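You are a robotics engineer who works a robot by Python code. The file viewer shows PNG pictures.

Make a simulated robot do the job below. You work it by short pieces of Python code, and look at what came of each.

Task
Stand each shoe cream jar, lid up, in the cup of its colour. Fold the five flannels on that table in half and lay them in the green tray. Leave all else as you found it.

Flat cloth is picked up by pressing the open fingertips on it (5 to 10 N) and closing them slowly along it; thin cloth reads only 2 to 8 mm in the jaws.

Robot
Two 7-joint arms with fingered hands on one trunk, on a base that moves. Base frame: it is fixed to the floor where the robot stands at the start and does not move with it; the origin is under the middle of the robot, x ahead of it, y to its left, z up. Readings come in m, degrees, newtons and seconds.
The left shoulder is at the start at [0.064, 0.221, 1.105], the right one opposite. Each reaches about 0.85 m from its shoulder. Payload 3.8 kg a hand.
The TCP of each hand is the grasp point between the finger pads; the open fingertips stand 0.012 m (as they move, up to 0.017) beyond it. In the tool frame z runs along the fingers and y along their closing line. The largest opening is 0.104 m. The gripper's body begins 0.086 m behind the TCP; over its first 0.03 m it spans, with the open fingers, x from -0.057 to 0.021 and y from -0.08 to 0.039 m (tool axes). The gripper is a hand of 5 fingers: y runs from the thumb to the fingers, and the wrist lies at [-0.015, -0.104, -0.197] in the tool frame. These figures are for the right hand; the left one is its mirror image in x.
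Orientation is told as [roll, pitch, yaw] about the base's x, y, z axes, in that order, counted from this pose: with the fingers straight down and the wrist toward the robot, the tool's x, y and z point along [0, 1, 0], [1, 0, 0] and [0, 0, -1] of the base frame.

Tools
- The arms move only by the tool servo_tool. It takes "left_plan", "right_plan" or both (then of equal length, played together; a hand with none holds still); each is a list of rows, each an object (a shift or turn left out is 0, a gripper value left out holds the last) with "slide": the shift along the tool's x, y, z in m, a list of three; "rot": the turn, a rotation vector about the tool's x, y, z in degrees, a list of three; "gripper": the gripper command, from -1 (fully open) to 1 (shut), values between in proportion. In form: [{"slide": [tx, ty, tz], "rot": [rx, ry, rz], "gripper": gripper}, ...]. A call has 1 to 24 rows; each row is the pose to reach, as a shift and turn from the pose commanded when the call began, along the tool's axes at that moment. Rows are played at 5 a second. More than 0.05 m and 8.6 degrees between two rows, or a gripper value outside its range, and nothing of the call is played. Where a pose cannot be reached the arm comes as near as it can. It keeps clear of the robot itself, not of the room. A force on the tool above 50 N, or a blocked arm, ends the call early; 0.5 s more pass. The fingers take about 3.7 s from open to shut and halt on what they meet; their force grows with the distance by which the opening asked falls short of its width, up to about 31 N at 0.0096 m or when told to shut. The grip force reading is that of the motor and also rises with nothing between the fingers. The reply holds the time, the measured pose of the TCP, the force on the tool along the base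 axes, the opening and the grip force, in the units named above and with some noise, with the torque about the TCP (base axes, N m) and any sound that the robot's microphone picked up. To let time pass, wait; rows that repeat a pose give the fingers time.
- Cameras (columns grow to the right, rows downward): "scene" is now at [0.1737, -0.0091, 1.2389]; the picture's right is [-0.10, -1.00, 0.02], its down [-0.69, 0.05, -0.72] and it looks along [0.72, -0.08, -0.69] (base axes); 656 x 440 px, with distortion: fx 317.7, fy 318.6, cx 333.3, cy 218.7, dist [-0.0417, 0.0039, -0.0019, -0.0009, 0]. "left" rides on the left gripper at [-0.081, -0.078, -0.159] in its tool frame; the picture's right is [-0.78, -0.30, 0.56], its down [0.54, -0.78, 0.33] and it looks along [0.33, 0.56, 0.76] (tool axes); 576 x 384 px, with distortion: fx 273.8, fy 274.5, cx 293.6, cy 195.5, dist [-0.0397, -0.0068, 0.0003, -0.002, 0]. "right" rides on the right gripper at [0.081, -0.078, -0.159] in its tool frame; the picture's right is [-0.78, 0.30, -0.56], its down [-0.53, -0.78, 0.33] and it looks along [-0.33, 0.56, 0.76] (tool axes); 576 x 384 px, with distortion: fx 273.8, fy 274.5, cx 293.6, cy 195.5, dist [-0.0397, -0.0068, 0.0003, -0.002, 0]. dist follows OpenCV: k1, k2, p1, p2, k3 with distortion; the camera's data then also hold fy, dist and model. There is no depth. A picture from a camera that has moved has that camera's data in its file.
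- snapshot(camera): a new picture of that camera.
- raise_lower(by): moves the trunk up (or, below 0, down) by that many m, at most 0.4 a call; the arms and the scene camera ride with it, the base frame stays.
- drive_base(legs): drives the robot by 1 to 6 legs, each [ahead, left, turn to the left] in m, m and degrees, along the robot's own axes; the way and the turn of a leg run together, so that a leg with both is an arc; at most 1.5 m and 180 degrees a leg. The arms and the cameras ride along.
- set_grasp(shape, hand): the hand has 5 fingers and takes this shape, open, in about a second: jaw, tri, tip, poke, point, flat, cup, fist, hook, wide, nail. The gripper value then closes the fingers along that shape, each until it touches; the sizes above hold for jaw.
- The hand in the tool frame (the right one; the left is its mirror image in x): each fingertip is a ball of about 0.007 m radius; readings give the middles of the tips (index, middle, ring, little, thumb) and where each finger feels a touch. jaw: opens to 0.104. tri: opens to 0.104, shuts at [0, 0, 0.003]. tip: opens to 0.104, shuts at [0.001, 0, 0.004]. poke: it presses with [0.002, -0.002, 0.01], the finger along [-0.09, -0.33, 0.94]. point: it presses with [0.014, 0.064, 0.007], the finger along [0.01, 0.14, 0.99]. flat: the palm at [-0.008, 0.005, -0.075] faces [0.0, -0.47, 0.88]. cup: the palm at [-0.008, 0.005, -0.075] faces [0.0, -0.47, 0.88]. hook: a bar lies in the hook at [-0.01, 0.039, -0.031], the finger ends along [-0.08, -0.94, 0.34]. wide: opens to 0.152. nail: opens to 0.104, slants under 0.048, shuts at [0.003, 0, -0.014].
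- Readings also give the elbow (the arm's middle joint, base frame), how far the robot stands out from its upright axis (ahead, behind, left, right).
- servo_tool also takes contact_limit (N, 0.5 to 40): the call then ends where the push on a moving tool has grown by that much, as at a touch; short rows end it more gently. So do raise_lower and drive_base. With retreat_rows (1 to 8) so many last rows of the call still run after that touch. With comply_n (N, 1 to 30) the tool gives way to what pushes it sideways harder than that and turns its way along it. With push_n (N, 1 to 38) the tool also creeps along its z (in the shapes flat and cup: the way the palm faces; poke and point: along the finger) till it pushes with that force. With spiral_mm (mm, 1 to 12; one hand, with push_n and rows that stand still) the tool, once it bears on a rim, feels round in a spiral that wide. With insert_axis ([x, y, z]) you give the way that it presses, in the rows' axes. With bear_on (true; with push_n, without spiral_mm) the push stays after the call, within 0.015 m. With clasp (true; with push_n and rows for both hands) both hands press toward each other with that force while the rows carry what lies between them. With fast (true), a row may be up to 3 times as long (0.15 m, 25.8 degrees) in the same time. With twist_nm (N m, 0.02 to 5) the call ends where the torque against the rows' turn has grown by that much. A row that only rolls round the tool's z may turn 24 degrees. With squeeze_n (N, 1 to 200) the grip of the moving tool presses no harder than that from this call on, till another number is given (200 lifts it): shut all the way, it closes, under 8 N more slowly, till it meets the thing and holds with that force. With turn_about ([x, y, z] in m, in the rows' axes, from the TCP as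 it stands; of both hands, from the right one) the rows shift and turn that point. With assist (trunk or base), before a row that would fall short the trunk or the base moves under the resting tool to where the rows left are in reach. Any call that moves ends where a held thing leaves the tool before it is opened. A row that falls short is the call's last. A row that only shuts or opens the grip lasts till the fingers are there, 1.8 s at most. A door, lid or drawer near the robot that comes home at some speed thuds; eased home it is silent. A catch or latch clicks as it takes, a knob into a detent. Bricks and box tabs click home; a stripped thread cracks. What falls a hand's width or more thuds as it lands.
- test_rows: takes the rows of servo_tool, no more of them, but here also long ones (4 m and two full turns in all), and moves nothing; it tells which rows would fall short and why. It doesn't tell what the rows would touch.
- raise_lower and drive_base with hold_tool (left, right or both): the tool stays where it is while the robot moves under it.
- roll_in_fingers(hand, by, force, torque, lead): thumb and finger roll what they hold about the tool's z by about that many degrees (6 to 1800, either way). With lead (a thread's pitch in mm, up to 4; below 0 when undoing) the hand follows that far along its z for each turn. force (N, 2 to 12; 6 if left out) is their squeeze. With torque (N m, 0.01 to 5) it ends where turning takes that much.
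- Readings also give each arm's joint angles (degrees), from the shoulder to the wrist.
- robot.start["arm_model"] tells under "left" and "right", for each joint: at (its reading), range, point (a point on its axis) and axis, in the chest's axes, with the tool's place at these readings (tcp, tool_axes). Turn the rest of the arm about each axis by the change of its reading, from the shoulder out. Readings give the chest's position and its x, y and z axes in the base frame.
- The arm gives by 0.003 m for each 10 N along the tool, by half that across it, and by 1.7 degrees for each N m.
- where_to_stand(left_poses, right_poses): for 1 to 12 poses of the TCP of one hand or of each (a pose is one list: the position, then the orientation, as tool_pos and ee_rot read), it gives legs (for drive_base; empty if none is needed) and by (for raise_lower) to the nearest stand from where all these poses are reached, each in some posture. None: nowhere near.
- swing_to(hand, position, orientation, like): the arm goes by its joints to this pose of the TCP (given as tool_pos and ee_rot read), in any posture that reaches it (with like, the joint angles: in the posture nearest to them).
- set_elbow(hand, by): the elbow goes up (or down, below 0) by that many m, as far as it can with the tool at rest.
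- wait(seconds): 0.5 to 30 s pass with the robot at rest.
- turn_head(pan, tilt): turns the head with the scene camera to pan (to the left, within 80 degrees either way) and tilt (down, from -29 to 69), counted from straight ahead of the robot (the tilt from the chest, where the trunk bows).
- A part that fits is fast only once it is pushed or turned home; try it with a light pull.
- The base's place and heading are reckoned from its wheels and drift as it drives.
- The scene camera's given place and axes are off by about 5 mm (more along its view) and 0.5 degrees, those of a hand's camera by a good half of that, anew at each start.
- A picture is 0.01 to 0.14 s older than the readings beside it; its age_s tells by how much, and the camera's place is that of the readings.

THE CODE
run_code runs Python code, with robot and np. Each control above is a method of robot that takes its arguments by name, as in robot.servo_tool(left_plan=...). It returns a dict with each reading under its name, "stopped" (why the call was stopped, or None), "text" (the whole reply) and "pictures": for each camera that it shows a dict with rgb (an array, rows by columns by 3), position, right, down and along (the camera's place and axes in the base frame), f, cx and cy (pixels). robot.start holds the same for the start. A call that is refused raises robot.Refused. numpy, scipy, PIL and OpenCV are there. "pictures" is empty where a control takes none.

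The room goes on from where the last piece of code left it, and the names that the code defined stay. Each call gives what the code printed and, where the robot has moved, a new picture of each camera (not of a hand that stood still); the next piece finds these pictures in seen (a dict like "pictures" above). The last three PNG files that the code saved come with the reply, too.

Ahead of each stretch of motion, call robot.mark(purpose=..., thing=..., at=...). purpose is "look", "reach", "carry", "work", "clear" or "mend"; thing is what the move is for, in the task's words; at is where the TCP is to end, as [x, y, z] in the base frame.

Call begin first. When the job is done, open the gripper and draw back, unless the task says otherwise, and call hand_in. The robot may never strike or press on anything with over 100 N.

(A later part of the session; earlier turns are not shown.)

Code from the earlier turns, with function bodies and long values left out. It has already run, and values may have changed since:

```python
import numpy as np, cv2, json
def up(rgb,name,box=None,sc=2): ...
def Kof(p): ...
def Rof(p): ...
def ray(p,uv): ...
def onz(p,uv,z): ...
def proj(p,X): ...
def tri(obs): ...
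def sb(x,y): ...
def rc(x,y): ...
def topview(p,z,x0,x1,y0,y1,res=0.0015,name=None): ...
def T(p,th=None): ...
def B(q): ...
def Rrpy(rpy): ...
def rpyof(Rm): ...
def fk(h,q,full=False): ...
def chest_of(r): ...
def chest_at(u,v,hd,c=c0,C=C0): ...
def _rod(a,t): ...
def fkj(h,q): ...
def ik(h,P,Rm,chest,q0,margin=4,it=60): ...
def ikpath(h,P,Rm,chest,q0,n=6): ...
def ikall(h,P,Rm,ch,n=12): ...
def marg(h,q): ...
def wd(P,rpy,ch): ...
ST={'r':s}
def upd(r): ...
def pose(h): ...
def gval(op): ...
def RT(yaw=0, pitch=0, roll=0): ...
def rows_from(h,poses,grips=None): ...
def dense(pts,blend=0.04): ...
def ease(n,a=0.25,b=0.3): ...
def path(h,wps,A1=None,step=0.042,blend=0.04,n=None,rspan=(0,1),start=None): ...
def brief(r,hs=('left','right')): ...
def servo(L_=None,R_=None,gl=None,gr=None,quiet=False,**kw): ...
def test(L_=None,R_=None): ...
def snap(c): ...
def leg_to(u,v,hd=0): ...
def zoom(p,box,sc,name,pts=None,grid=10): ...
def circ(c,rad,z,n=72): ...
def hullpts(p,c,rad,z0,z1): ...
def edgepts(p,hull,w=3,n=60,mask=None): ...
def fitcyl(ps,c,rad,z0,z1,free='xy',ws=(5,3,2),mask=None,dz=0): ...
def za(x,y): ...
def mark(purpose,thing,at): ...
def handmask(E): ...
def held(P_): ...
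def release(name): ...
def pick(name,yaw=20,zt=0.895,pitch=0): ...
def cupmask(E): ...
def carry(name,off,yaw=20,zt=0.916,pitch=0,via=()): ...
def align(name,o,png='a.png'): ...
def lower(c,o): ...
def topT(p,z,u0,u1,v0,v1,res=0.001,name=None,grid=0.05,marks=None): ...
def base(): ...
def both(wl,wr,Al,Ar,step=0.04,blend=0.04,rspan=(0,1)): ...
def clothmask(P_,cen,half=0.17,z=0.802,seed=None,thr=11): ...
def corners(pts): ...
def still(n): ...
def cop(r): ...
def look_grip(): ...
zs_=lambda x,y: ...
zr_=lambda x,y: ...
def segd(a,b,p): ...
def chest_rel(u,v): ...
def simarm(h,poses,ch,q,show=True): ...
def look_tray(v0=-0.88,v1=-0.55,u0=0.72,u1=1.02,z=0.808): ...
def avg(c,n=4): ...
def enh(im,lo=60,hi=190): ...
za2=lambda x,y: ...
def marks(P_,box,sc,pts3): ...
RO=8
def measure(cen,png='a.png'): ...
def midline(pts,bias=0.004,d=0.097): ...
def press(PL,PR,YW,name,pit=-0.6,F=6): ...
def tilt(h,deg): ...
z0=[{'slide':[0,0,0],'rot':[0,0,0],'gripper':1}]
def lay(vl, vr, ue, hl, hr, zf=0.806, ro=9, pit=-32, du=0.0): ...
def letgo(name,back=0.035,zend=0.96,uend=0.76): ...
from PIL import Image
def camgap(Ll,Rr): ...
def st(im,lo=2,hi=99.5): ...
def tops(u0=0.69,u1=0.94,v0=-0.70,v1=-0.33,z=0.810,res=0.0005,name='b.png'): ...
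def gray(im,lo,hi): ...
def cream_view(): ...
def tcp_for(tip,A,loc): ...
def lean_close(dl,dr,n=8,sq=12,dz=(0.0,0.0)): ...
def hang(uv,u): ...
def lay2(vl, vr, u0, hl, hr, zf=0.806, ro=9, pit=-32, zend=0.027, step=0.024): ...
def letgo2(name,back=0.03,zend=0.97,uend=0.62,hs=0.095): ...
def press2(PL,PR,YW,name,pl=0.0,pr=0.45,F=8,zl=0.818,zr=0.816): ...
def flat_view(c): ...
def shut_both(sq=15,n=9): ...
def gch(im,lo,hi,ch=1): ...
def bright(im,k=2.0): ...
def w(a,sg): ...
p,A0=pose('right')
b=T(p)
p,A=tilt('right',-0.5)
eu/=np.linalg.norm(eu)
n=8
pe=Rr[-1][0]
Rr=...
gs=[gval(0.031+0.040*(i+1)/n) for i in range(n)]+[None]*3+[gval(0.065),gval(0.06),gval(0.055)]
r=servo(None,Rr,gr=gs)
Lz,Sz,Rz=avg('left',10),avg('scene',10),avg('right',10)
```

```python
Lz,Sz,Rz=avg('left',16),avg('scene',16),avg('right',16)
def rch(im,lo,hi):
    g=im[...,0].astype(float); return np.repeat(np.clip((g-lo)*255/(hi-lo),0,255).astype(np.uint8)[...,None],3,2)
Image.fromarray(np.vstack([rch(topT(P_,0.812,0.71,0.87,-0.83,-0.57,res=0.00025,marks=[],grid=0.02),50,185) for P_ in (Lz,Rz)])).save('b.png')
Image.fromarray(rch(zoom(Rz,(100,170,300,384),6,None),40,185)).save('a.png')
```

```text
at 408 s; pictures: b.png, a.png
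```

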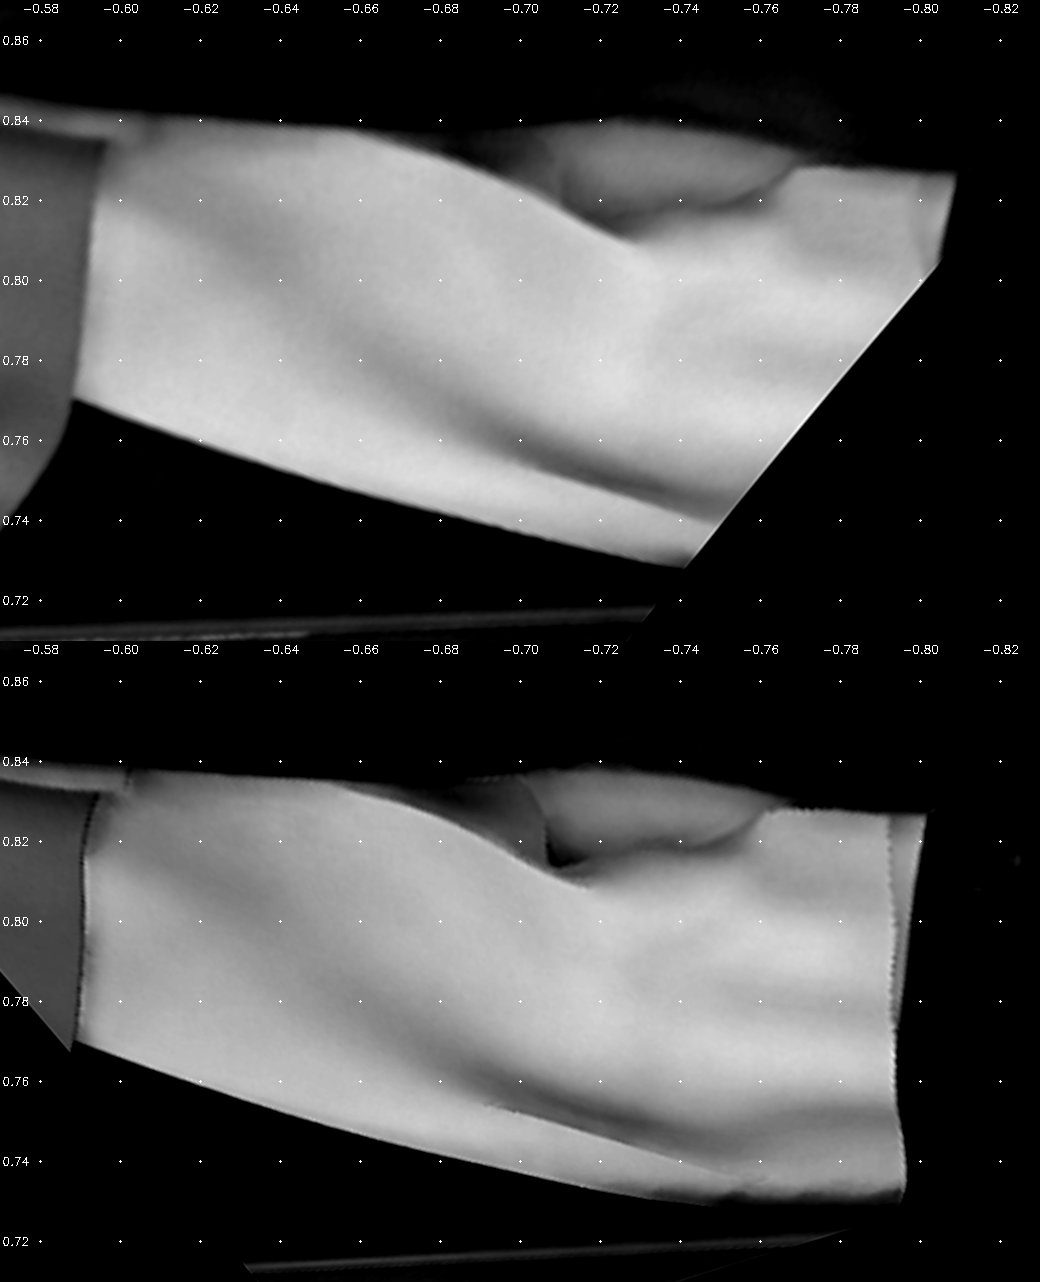

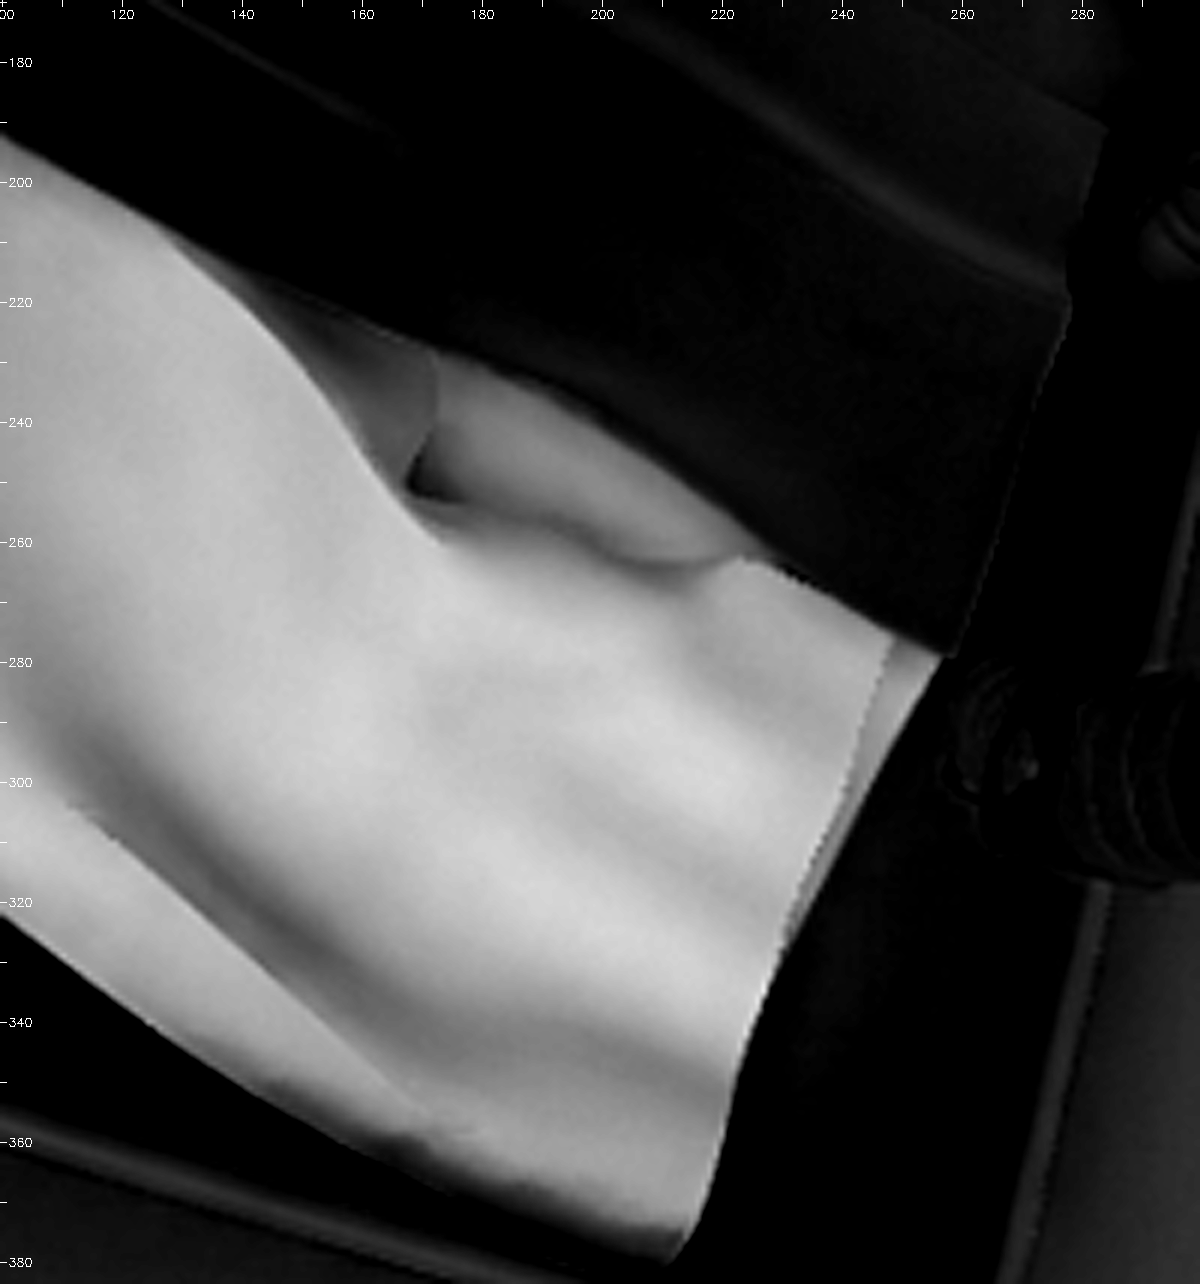

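```python
print([ (k,v) for k,v in ST['r'].items() if 'stands' in k])
mark("reach","yellow flannel",B([0.82,0.11,0.93]))
r=upd(robot.drive_base(legs=[leg_to(0.125,0.115)])); brief(r); print(base())
Lz,Sz,Rz=avg('left',6),avg('scene',6),avg('right',6)
M=measure((0.82,0.20))
```

```text
[('stands out', [0.73, 0.36, 0.42, 0.37])]
t 412.8 stopped: None base [0.0742, 0.1563, 20.5] chest z 1.1109
  left T [0.7907 0.2595 0.9693] rpy [-7.8 -5.9  0.9] F [0.3, 0.2, -0.1] op 0.0438 gf 0.1 q [71.9, 27.3, -39.6, 88.7, 37.2, -83.0, 38.2] elb [0.43 0.46 0.99]
  right T [0.8064 0.0398 0.9292] rpy [ 8.3 -4.6  0.6] F [0.2, -0.6, 0.4] op 0.0539 gf 0.0 q [66.9, 17.1, -35.2, 82.7, 27.7, -81.8, 35.2] elb [ 0.44 -0.16  0.97]
[0.1233 0.1214 0.4611]
scene {'FL': array([0.9215, 0.354 ]), 'FR': array([0.9382, 0.1118]), 'NL': array([0.6742, 0.3395]), 'NR': array([0.6899, 0.0969])} 61743
left {'FL': array([0.9272, 0.3512]), 'FR': array([0.9427, 0.1023]), 'NL': array([0.7238, 0.3392]), 'NR': array([0.6927, 0.0999])} 60006
right {'FL': array([0.9195, 0.3528]), 'FR': array([0.9377, 0.1103]), 'NL': array([0.6947, 0.187 ]), 'NR': array([0.6985, 0.0942])} 45179
at 413 s; pictures: scene, right, left, a.png
```

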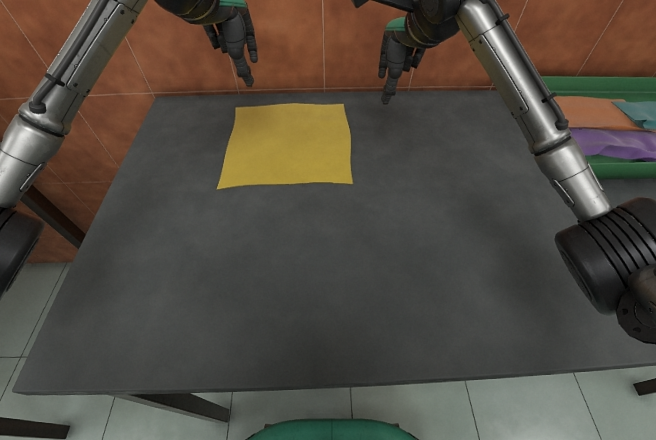

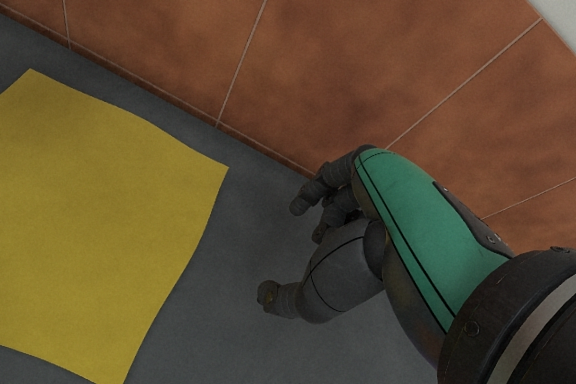

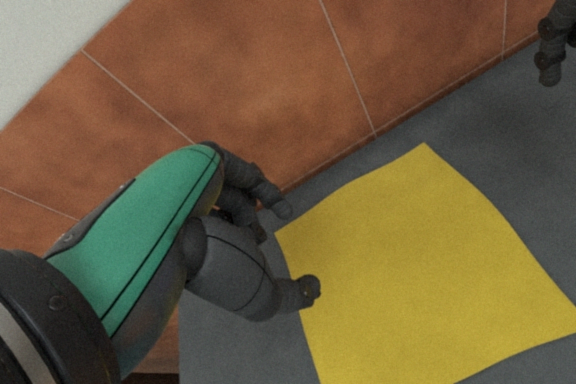

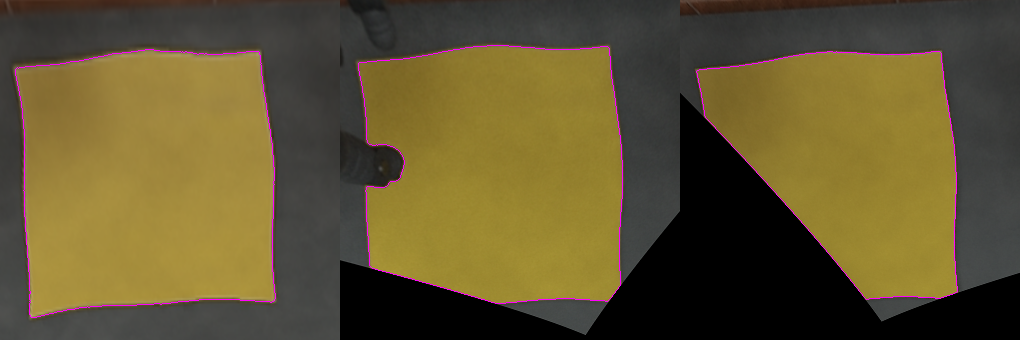

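```python
PL,PR,YW=midline(M['scene'],bias=0.008,d=0.092); PL=PL+[0.001,-0.003]; PR=PR-[0,0.003]; print(PL,PR,YW)
mark("reach","yellow flannel",B([*PR,0.813]))
Ll,Rr=both([B([*PL,0.87]),B([*PL,0.819])],[B([*PR,0.87]),B([*PR,0.816])],RT(YW,-0.2,-RO),RT(YW,0.2,RO),step=0.03,rspan=(0,0.7))
print(np.round(camgap(Ll,Rr)[:,0],3))
tx=robot.test_rows(left_plan=rows_from('left',Ll),right_plan=rows_from('right',Rr))['text']; print(tx[:200])
if tx.startswith('every'):
    G=gval(0.044)
    servo(Ll,Rr,gl=[G]*len(Ll),gr=[G]*len(Ll),quiet=True); r0=ST['r']; cop(r0)
    r=servo(*still(5),push_n=8); cop(r)
    Lz,Sz,Rz=look_grip(); flat_view((PL+PR)/2)
```

```text
[0.8117 0.311 ] [0.8214 0.1273] 3.8220302107579824
[0.105 0.094 0.083 0.073 0.068 0.068 0.068]
every row is in reach
left fingertips at the last pose, as now bent (base frame): [[0.684, 0.582, 0.816], [0.646, 0.582, 0.865], [0.636, 0.597, 0.871], [0.63, 0.607, 0.876], [0.628, 0.557, 0.817]]
rig
left F [ 0.7604  0.042  -0.2   ] M [-0.029   0.0957 -0.02  ] cop u,v [0.5204 0.1471]
right F [-0.2056 -0.5637  0.6   ] M [0.0513 0.0239 0.02  ] cop u,v [-0.036   0.0958]
t 416.9 stopped: None base [0.0742, 0.1563, 20.5] chest z 1.1114
  left T [0.8119 0.3098 0.8151] rpy [-8.3 -0.3  3.8] F [0.3, 1.2, 7.1] op 0.0438 gf 0.1 q [61.1, 27.6, -40.0, 74.8, 35.7, -67.5, 33.0] elb [0.4  0.46 0.95]
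  right T [0.8208 0.1283 0.8112] rpy [8.  0.  3.7] F [1.5, -1.8, 8.6] op 0.0449 gf 0.1 q [66.2, 3.1, -41.8, 59.5, 22.4, -67.4, 34.9] elb [ 0.44 -0.09  0.96]
   > left joints allow a turn about the tool's z of: [70.0, -80.0]
   > right joints allow a turn about the tool's z of: [50.0, -60.0]
left F [0.693  1.0246 7.1   ] M [-0.0118  0.1427 -0.03  ] cop u,v [-0.0212 -0.0033]
right F [ 0.7924 -2.205   8.6   ] M [0.0727 0.1119 0.09  ] cop u,v [-0.014   0.0113]
at 417 s; pictures: scene, right, left, a.png, b.png
```

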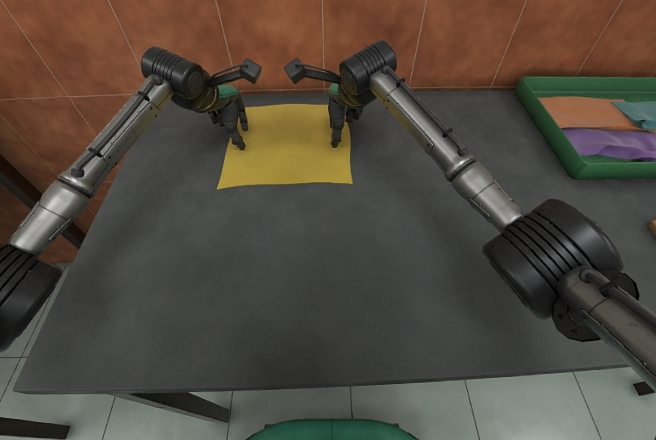

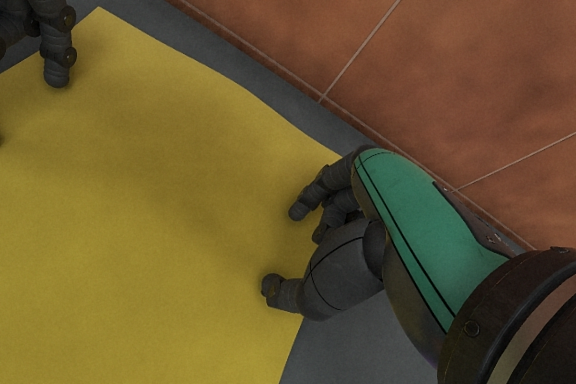

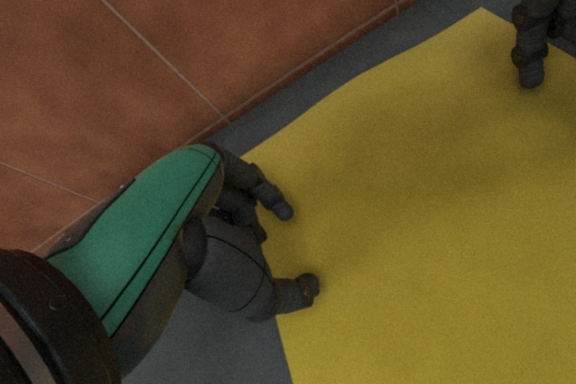

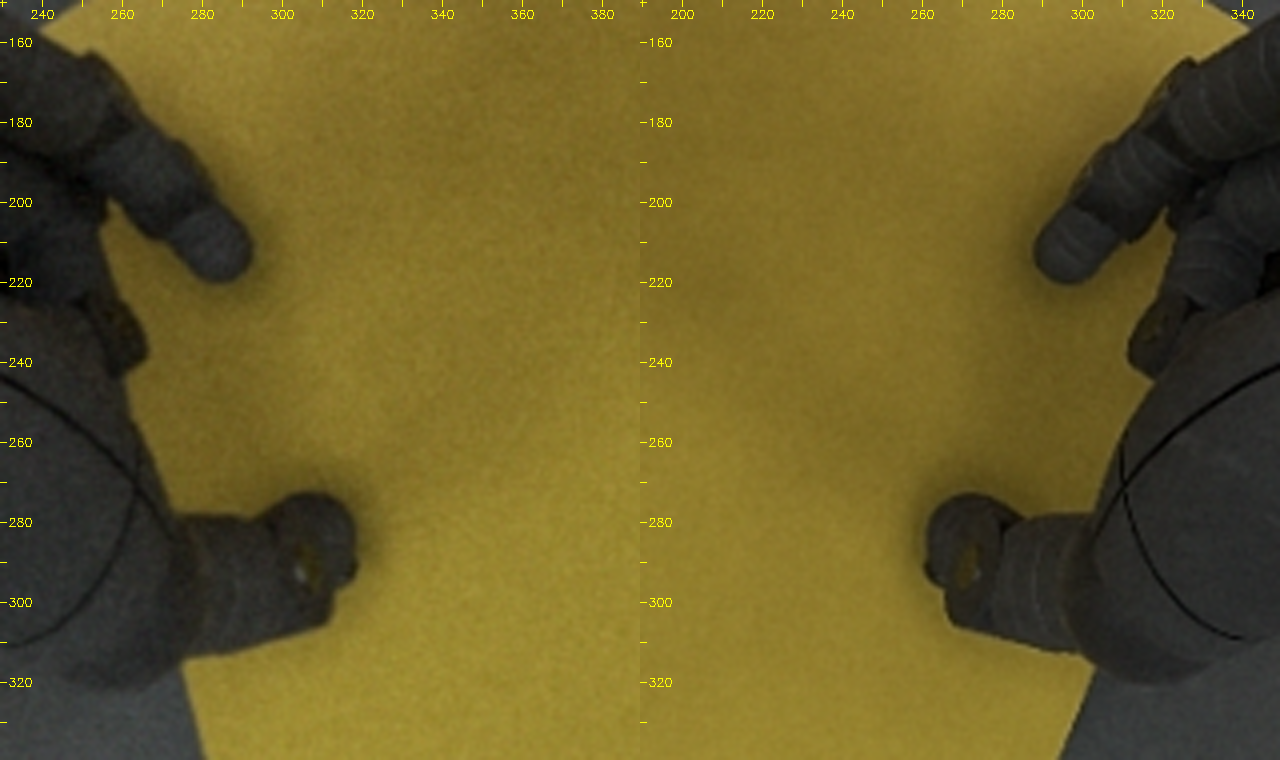

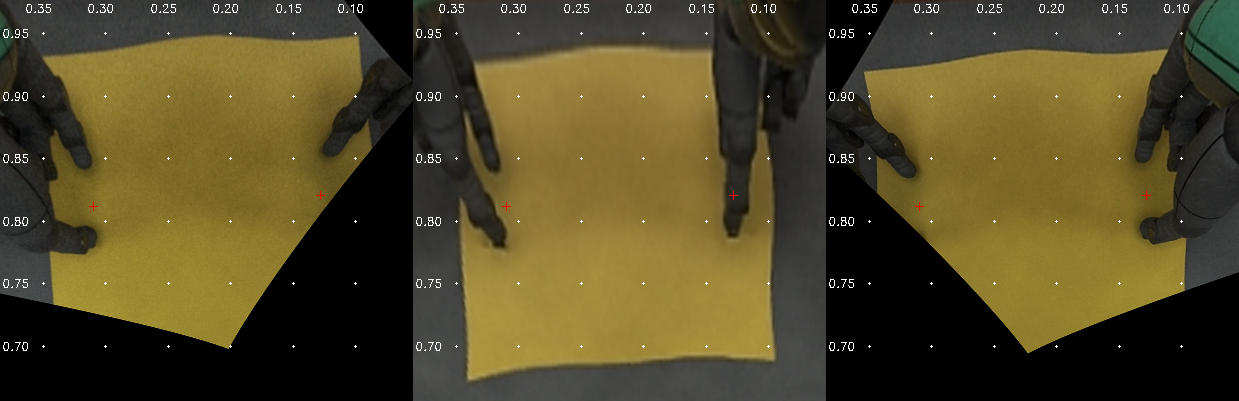

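```python
mark("work","yellow flannel",B([*PR,0.812]))
r=lean_close(0.1,0.2,n=8,sq=15,dz=(0.0007,0.0005))
for k in range(1):
    hs=[h for h in ('left','right') if r[h+'_finger_force']<5]
    if hs: print('again',hs); r=upd(robot.servo_tool(**{h+'_plan':z0*5 for h in hs},squeeze_n=15)); brief(r)
Lz,Sz,Rz=look_grip(); flat_view((PL+PR)/2)
```

```text
t 418.7 stopped: stopped in row 7 (left hand): the held thing left the tool; the commanded pose is now the measured one base [0.0744, 0.1564, 20.5] chest z 1.1111
  left T [0.8124 0.3086 0.8148] rpy [-8.3 -0.3  3.8] F [1.6, 0.6, 6.5] op 0.0133 gf 0.1 q [61.0, 27.7, -40.0, 75.2, 35.6, -67.6, 33.2] elb [0.4  0.47 0.95]
  right T [0.8212 0.1287 0.8099] rpy [8.1 0.7 3.8] F [-0.2, -0.9, 0.4] op 0.022 gf 15.0 q [66.4, 2.9, -41.6, 59.0, 22.8, -67.8, 34.6] elb [ 0.44 -0.09  0.96]
   > left joints allow a turn about the tool's z of: [70.0, -80.0]
   > right joints allow a turn about the tool's z of: [50.0, -60.0]
   > stopped in row 7 (left hand): the held thing left the tool; the commanded pose is now the measured one
left F [1.7087 0.0154 6.5   ] M [-0.0307  0.0325 -0.01  ] cop u,v [-0.0079 -0.0048]
right F [-0.4963 -0.777   0.4   ] M [ 0.1068 -0.0283  0.03  ] cop u,v [0.0844 0.2883]
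again ['left']
t 420.4 stopped: stopped in row 3 (right hand): the held thing left the tool; the commanded pose is now the measured one base [0.0743, 0.1563, 20.5] chest z 1.1112
  left T [0.8099 0.308  0.8154] rpy [-8.3  0.1  3.8] F [-0.5, -0.9, 1.5] op 0.0 gf 15.2 q [61.0, 27.6, -40.0, 75.4, 35.7, -68.2, 33.3] elb [0.4  0.46 0.95]
  right T [0.8213 0.1289 0.8124] rpy [8.1 0.5 3.8] F [0.1, 0.1, 2.8] op 0.0 gf 9.8 q [66.6, 3.0, -41.6, 59.1, 22.8, -67.9, 34.6] elb [ 0.44 -0.09  0.96]
   > left joints allow a turn about the tool's z of: [70.0, -80.0]
   > stopped in row 3 (right hand): the held thing left the tool; the commanded pose is now the measured one
at 421 s; pictures: scene, right, left, a.png, b.png
```

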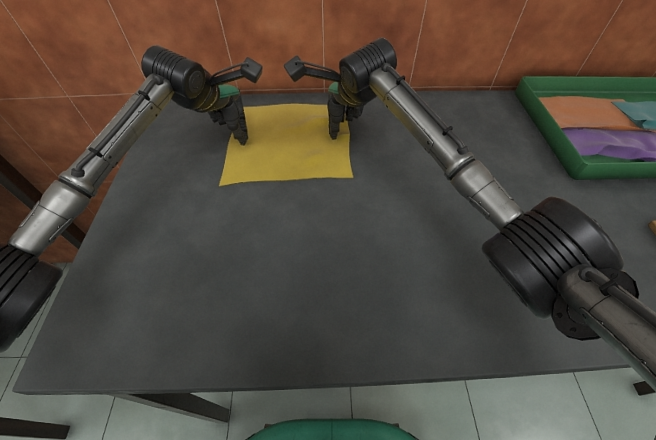

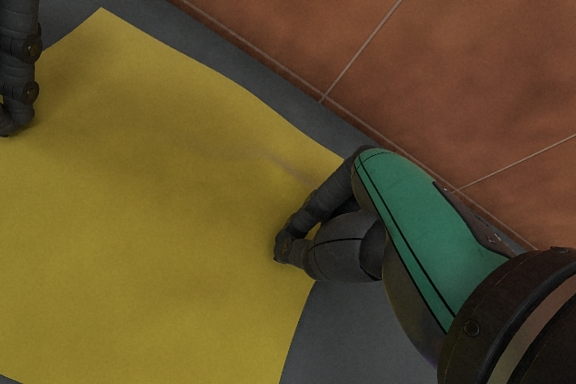

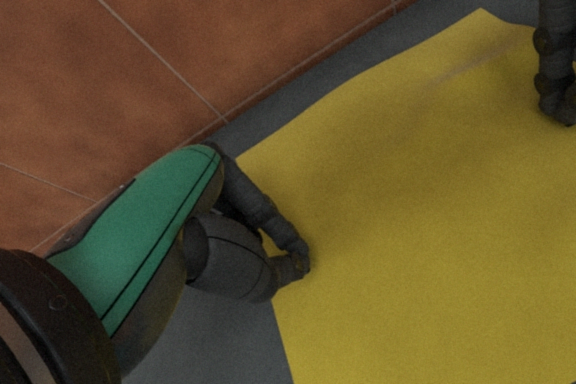

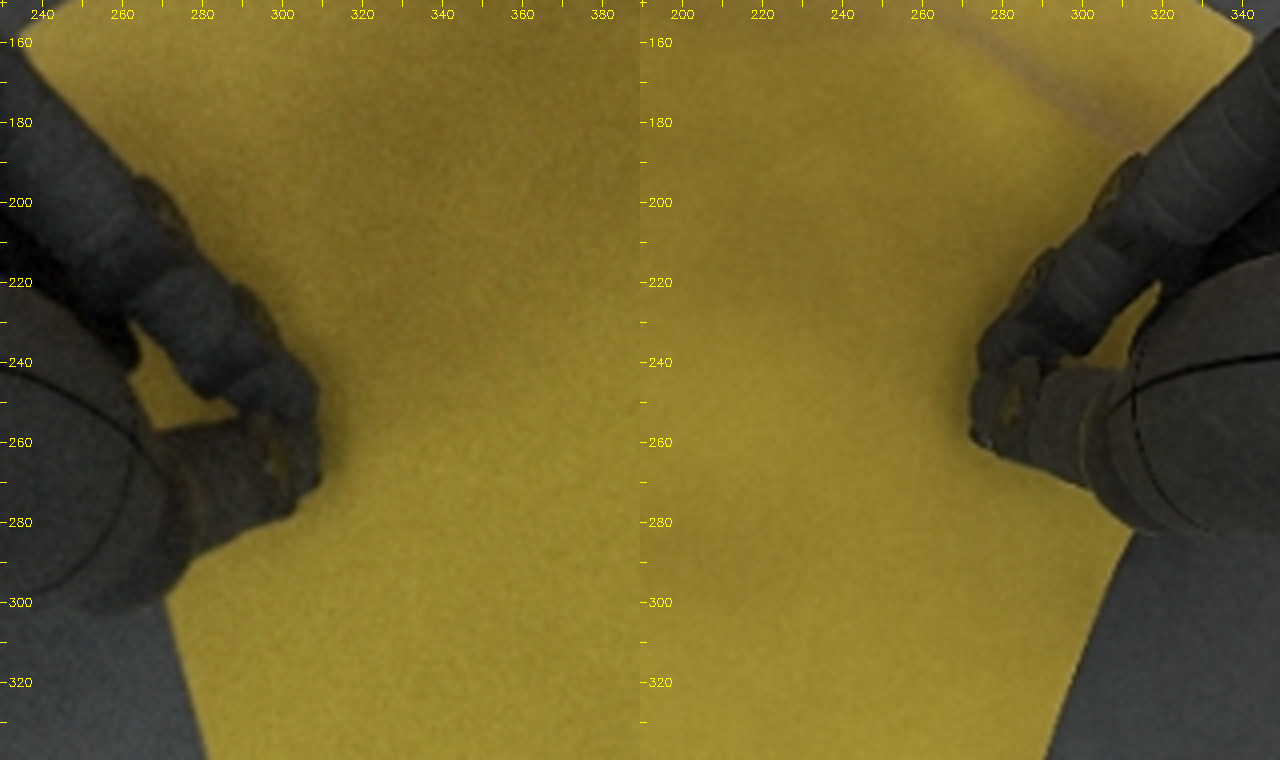

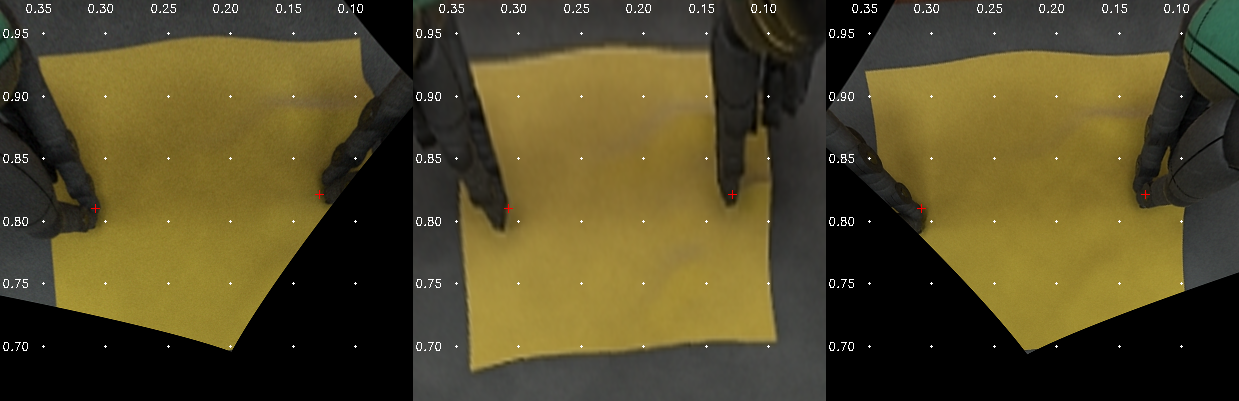

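```python
PL2=np.array([0.8325,0.3125]); PR2=np.array([0.8470,0.129])
mark("mend","yellow flannel",B([*PR2,0.812]))
a,b=T(pose('left')[0]),T(pose('right')[0])
Al,Ar=RT(YW,-0.45,-RO),RT(YW,0.0,RO)
zs=[0.822,0.827,0.829,0.829,0.829,0.829,0.829,0.827,0.823,0.819]; fs=[0,0.05,0.2,0.4,0.6,0.8,0.95,1,1,1]
Ll=[(B([*(a[:2]+(PL2-a[:2])*f),z]),Al) for z,f in zip(zs,fs)]; Rr=[(B([*(b[:2]+(PR2-b[:2])*f),z-0.004]),Ar) for z,f in zip(zs,fs)]
gs=[None]+[gval(min(0.059,0.012+0.0065*i)) for i in range(len(zs)-1)]
tx=robot.test_rows(left_plan=rows_from('left',Ll),right_plan=rows_from('right',Rr))['text']; print(tx[:100])
if tx.startswith('every'):
    servo(Ll,Rr,gl=gs,gr=gs,quiet=True); cop(ST['r'])
    r=servo(*still(5),push_n=8); cop(r)
    Lz,Sz,Rz=look_grip(); flat_view((PL+PR)/2)
```

```text
every row is in reach
left fingertips at the last pose, as now bent (base frame): [[0.671, 0.574, 0.
left F [ 0.4786  0.1448 -0.1   ] M [-0.0239  0.0513  0.    ] cop u,v [0.5655 0.2546]
right F [ 0.1702 -0.7007  0.5   ] M [0.0872 0.064  0.04  ] cop u,v [-0.1317  0.1898]
t 425.3 stopped: None base [0.0742, 0.1563, 20.5] chest z 1.1113
  left T [0.8336 0.3125 0.8153] rpy [-7.8 -0.3  3.7] F [0.1, 2.2, 9.3] op 0.0586 gf 0.0 q [64.5, 24.3, -40.1, 66.9, 35.7, -65.6, 29.5] elb [0.42 0.45 0.96]
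  right T [0.847 0.13  0.811] rpy [8.2 0.2 4. ] F [2.4, -1.5, 7.5] op 0.0589 gf 0.1 q [71.5, -1.2, -40.5, 46.4, 23.8, -62.3, 30.8] elb [ 0.45 -0.07  0.98]
   > left joints allow a turn about the tool's z of: [60.0, -70.0]
   > right joints allow a turn about the tool's z of: [30.0, -40.0]
left F [0.8478 2.0325 9.3   ] M [-0.0184  0.358  -0.07  ] cop u,v [-0.0395 -0.0044]
right F [ 1.7407 -2.2316  7.5   ] M [0.0378 0.2204 0.1   ] cop u,v [-0.0319  0.0083]
at 425 s; pictures: scene, right, left, a.png, b.png
```

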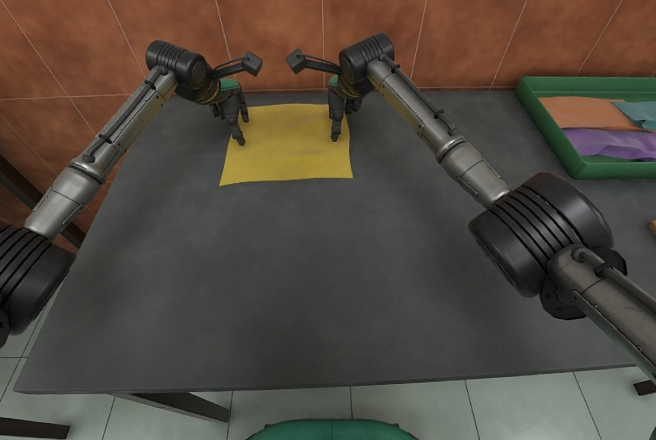

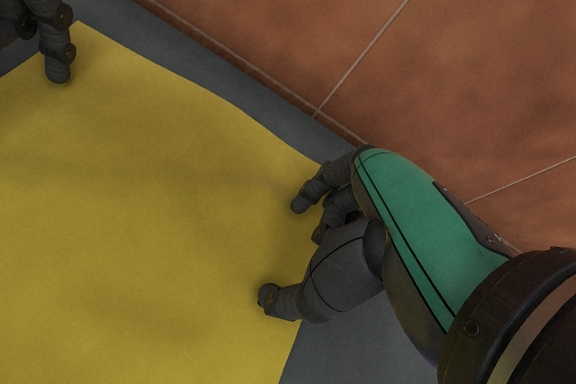

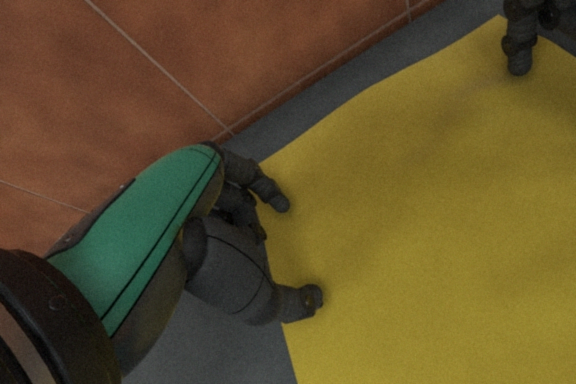

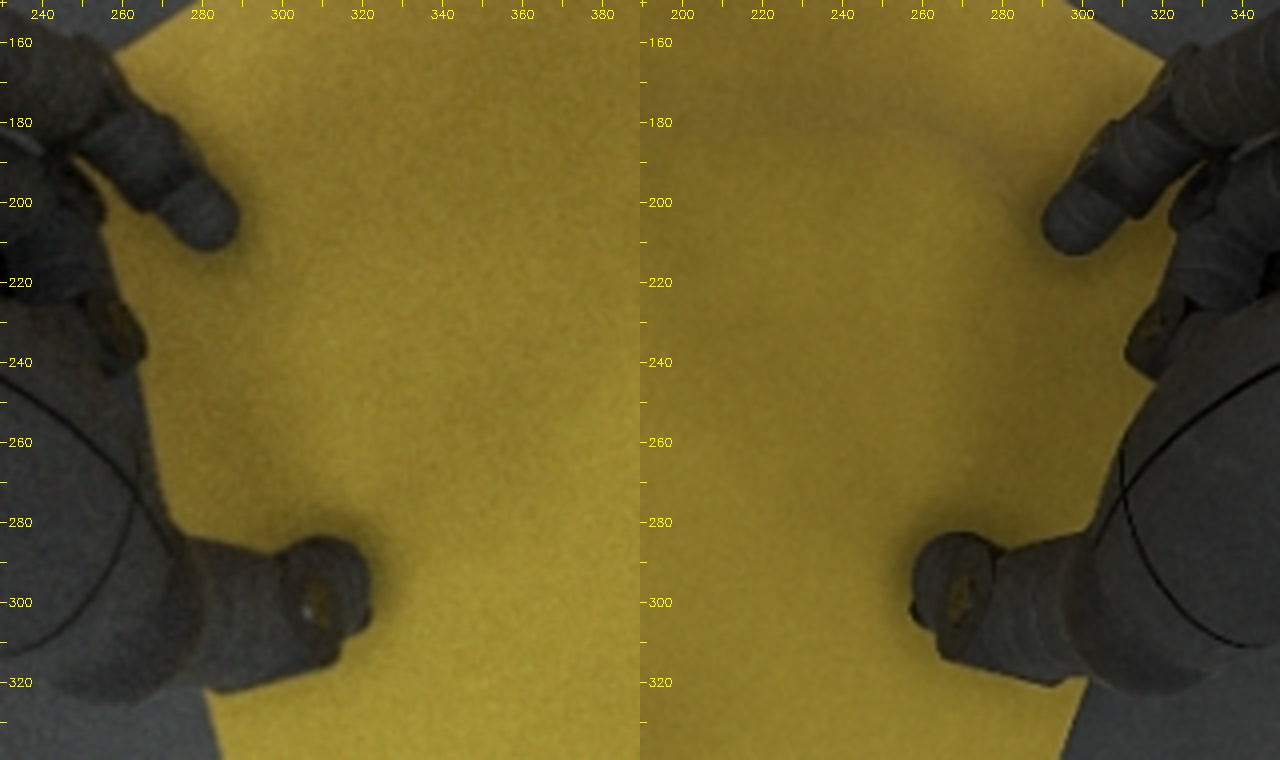

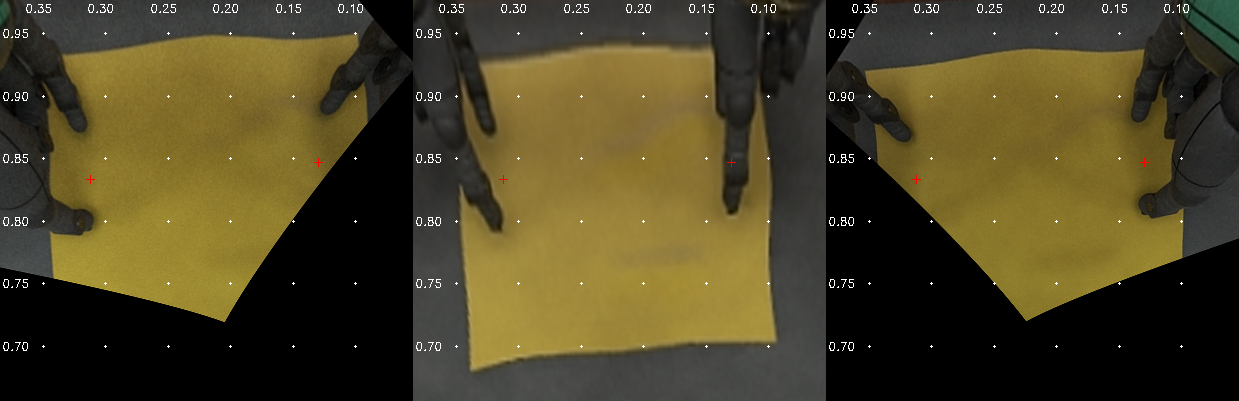

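```python
mark("work","yellow flannel",B([*PR2,0.812]))
r=lean_close(0.35,0.1,n=10,sq=15,dz=(0.0003,0.0003))
Lz,Sz,Rz=look_grip(); flat_view((PL+PR)/2)
```

```text
t 427.8 stopped: None base [0.0743, 0.1563, 20.5] chest z 1.1113
  left T [0.8323 0.3112 0.8133] rpy [-7.9 -0.3  3.7] F [-0.2, -0.1, 4.8] op 0.0157 gf 15.2 q [64.2, 24.3, -40.1, 67.1, 35.6, -65.3, 29.8] elb [0.42 0.45 0.96]
  right T [0.8456 0.1311 0.8104] rpy [ 8.3 -0.1  3.9] F [-2.8, -1.0, 6.2] op 0.0139 gf 15.0 q [71.1, -1.0, -40.6, 47.2, 23.5, -62.3, 31.2] elb [ 0.45 -0.07  0.98]
   > left joints allow a turn about the tool's z of: [60.0, -70.0]
   > right joints allow a turn about the tool's z of: [30.0, -40.0]
left F [-0.2222 -0.0254  4.8   ] M [-0.0221  0.1145  0.01  ] cop u,v [-0.0233 -0.0045]
right F [-2.9731  0.02    6.2   ] M [0.1145 0.0221 0.03  ] cop u,v [0.0017 0.0184]
at 428 s; pictures: scene, right, left, a.png, b.png
```

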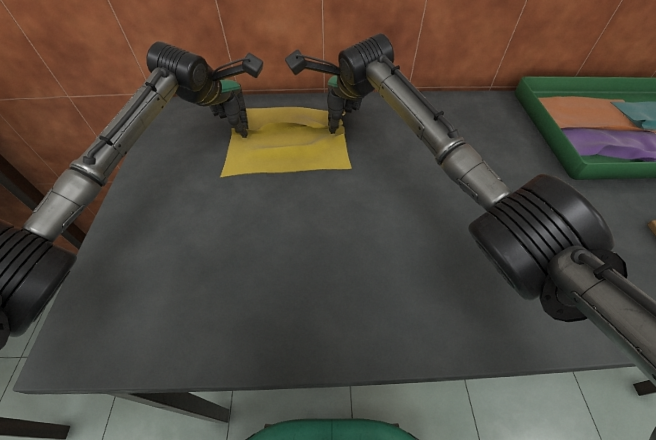

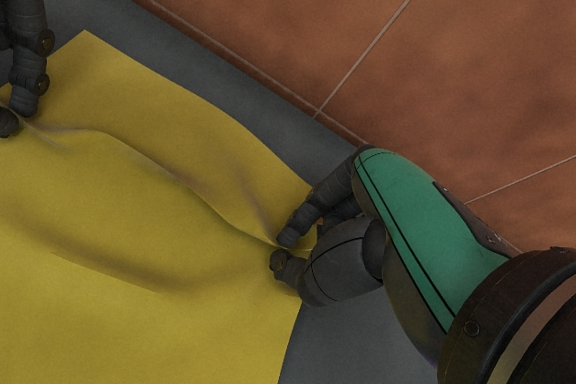

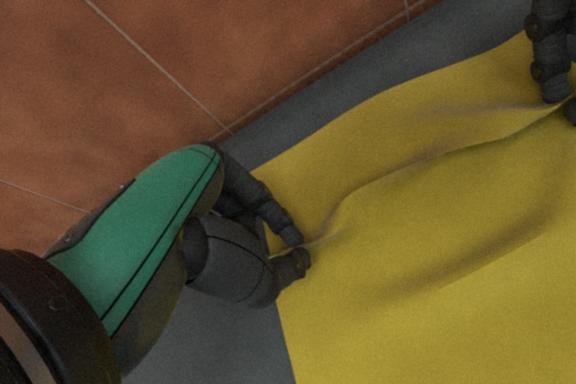

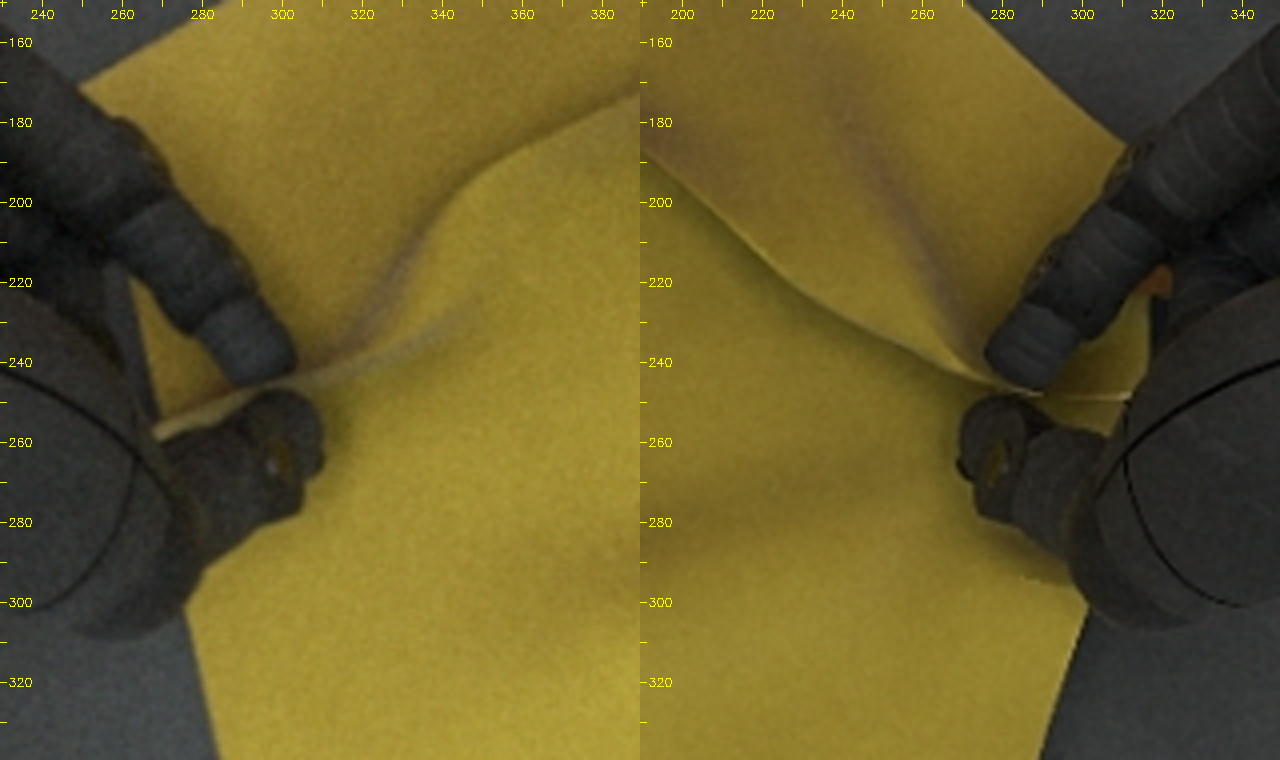

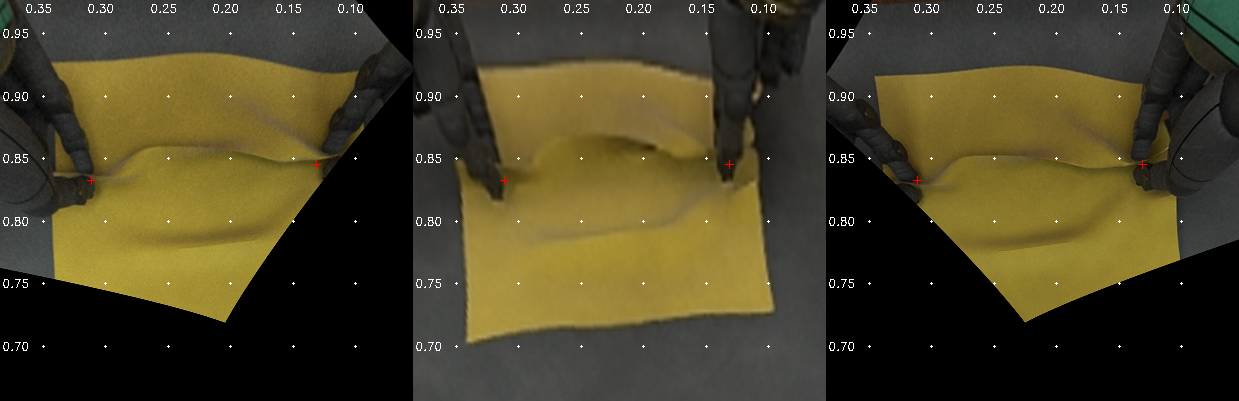

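```python
mark("mend","yellow flannel",B([0.842,0.131,0.812]))
a,b=T(pose('left')[0]),T(pose('right')[0]); Al,Ar=RT(YW,-0.4,-RO),RT(YW,0.0,RO)
#        spread on the cloth            lift, reopen, come down
uL=[a[0]+0.004*f for f in (0.2,0.4,0.6,0.8,1,1)]+[a[0]+0.004,a[0]+0.002,0.828,0.824,0.824,0.824,0.824]
uR=[b[0]+0.0125*f for f in (0.2,0.4,0.6,0.8,1,1)]+[b[0]+0.0125,b[0]+0.010,0.848,0.843,0.842,0.842,0.842]
zL=[0.8142,0.8146,0.815,0.815,0.8152,0.8152,0.822,0.829,0.831,0.831,0.828,0.822,0.817]
zR=[0.8112,0.8116,0.812,0.8122,0.8124,0.8124,0.819,0.826,0.828,0.828,0.825,0.819,0.813]
oL=[0.019,0.019,0.022,0.022,0.025,0.025,0.025,0.030,0.036,0.036,0.036,0.036,0.036]
oR=[0.019,0.024,0.029,0.034,0.039,0.039,0.039,0.043,0.046,0.046,0.046,0.046,0.046]
Ll=[(B([u,a[1],z]),Al) for u,z in zip(uL,zL)]; Rr=[(B([u,b[1],z]),Ar) for u,z in zip(uR,zR)]
tx=robot.test_rows(left_plan=rows_from('left',Ll),right_plan=rows_from('right',Rr))['text']; print(tx[:100])
if tx.startswith('every'):
    r=servo(Ll,Rr,gl=[gval(o) for o in oL],gr=[gval(o) for o in oR]); cop(r)
    Lz,Sz,Rz=look_grip(); flat_view((PL+PR)/2)
```

```text
every row is in reach
left fingertips at the last pose, as now bent (base frame): [[0.672, 0.575, 0.
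t 431.3 stopped: None base [0.0742, 0.1563, 20.5] chest z 1.1112
  left T [0.825  0.312  0.8157] rpy [-7.8 -0.4  3.7] F [0.1, 0.9, 3.9] op 0.0331 gf 0.2 q [62.9, 25.6, -39.6, 70.5, 35.3, -66.6, 30.7] elb [0.41 0.46 0.95]
  right T [0.8434 0.13   0.811 ] rpy [7.8 0.1 4. ] F [0.1, -1.6, 5.0] op 0.0458 gf 0.0 q [74.1, 2.8, -50.8, 48.8, 31.4, -61.3, 35.8] elb [ 0.46 -0.09  0.99]
   > left joints allow a turn about the tool's z of: [60.0, -70.0]
   > right joints allow a turn about the tool's z of: [40.0, -40.0]
left F [0.4023 0.8112 3.9   ] M [-0.0649  0.0556 -0.03  ] cop u,v [-0.0154 -0.0189]
right F [-0.4543 -1.5374  5.    ] M [ 0.1008 -0.0155  0.02  ] cop u,v [0.0041 0.0235]
at 431 s; pictures: scene, right, left, a.png, b.png
```

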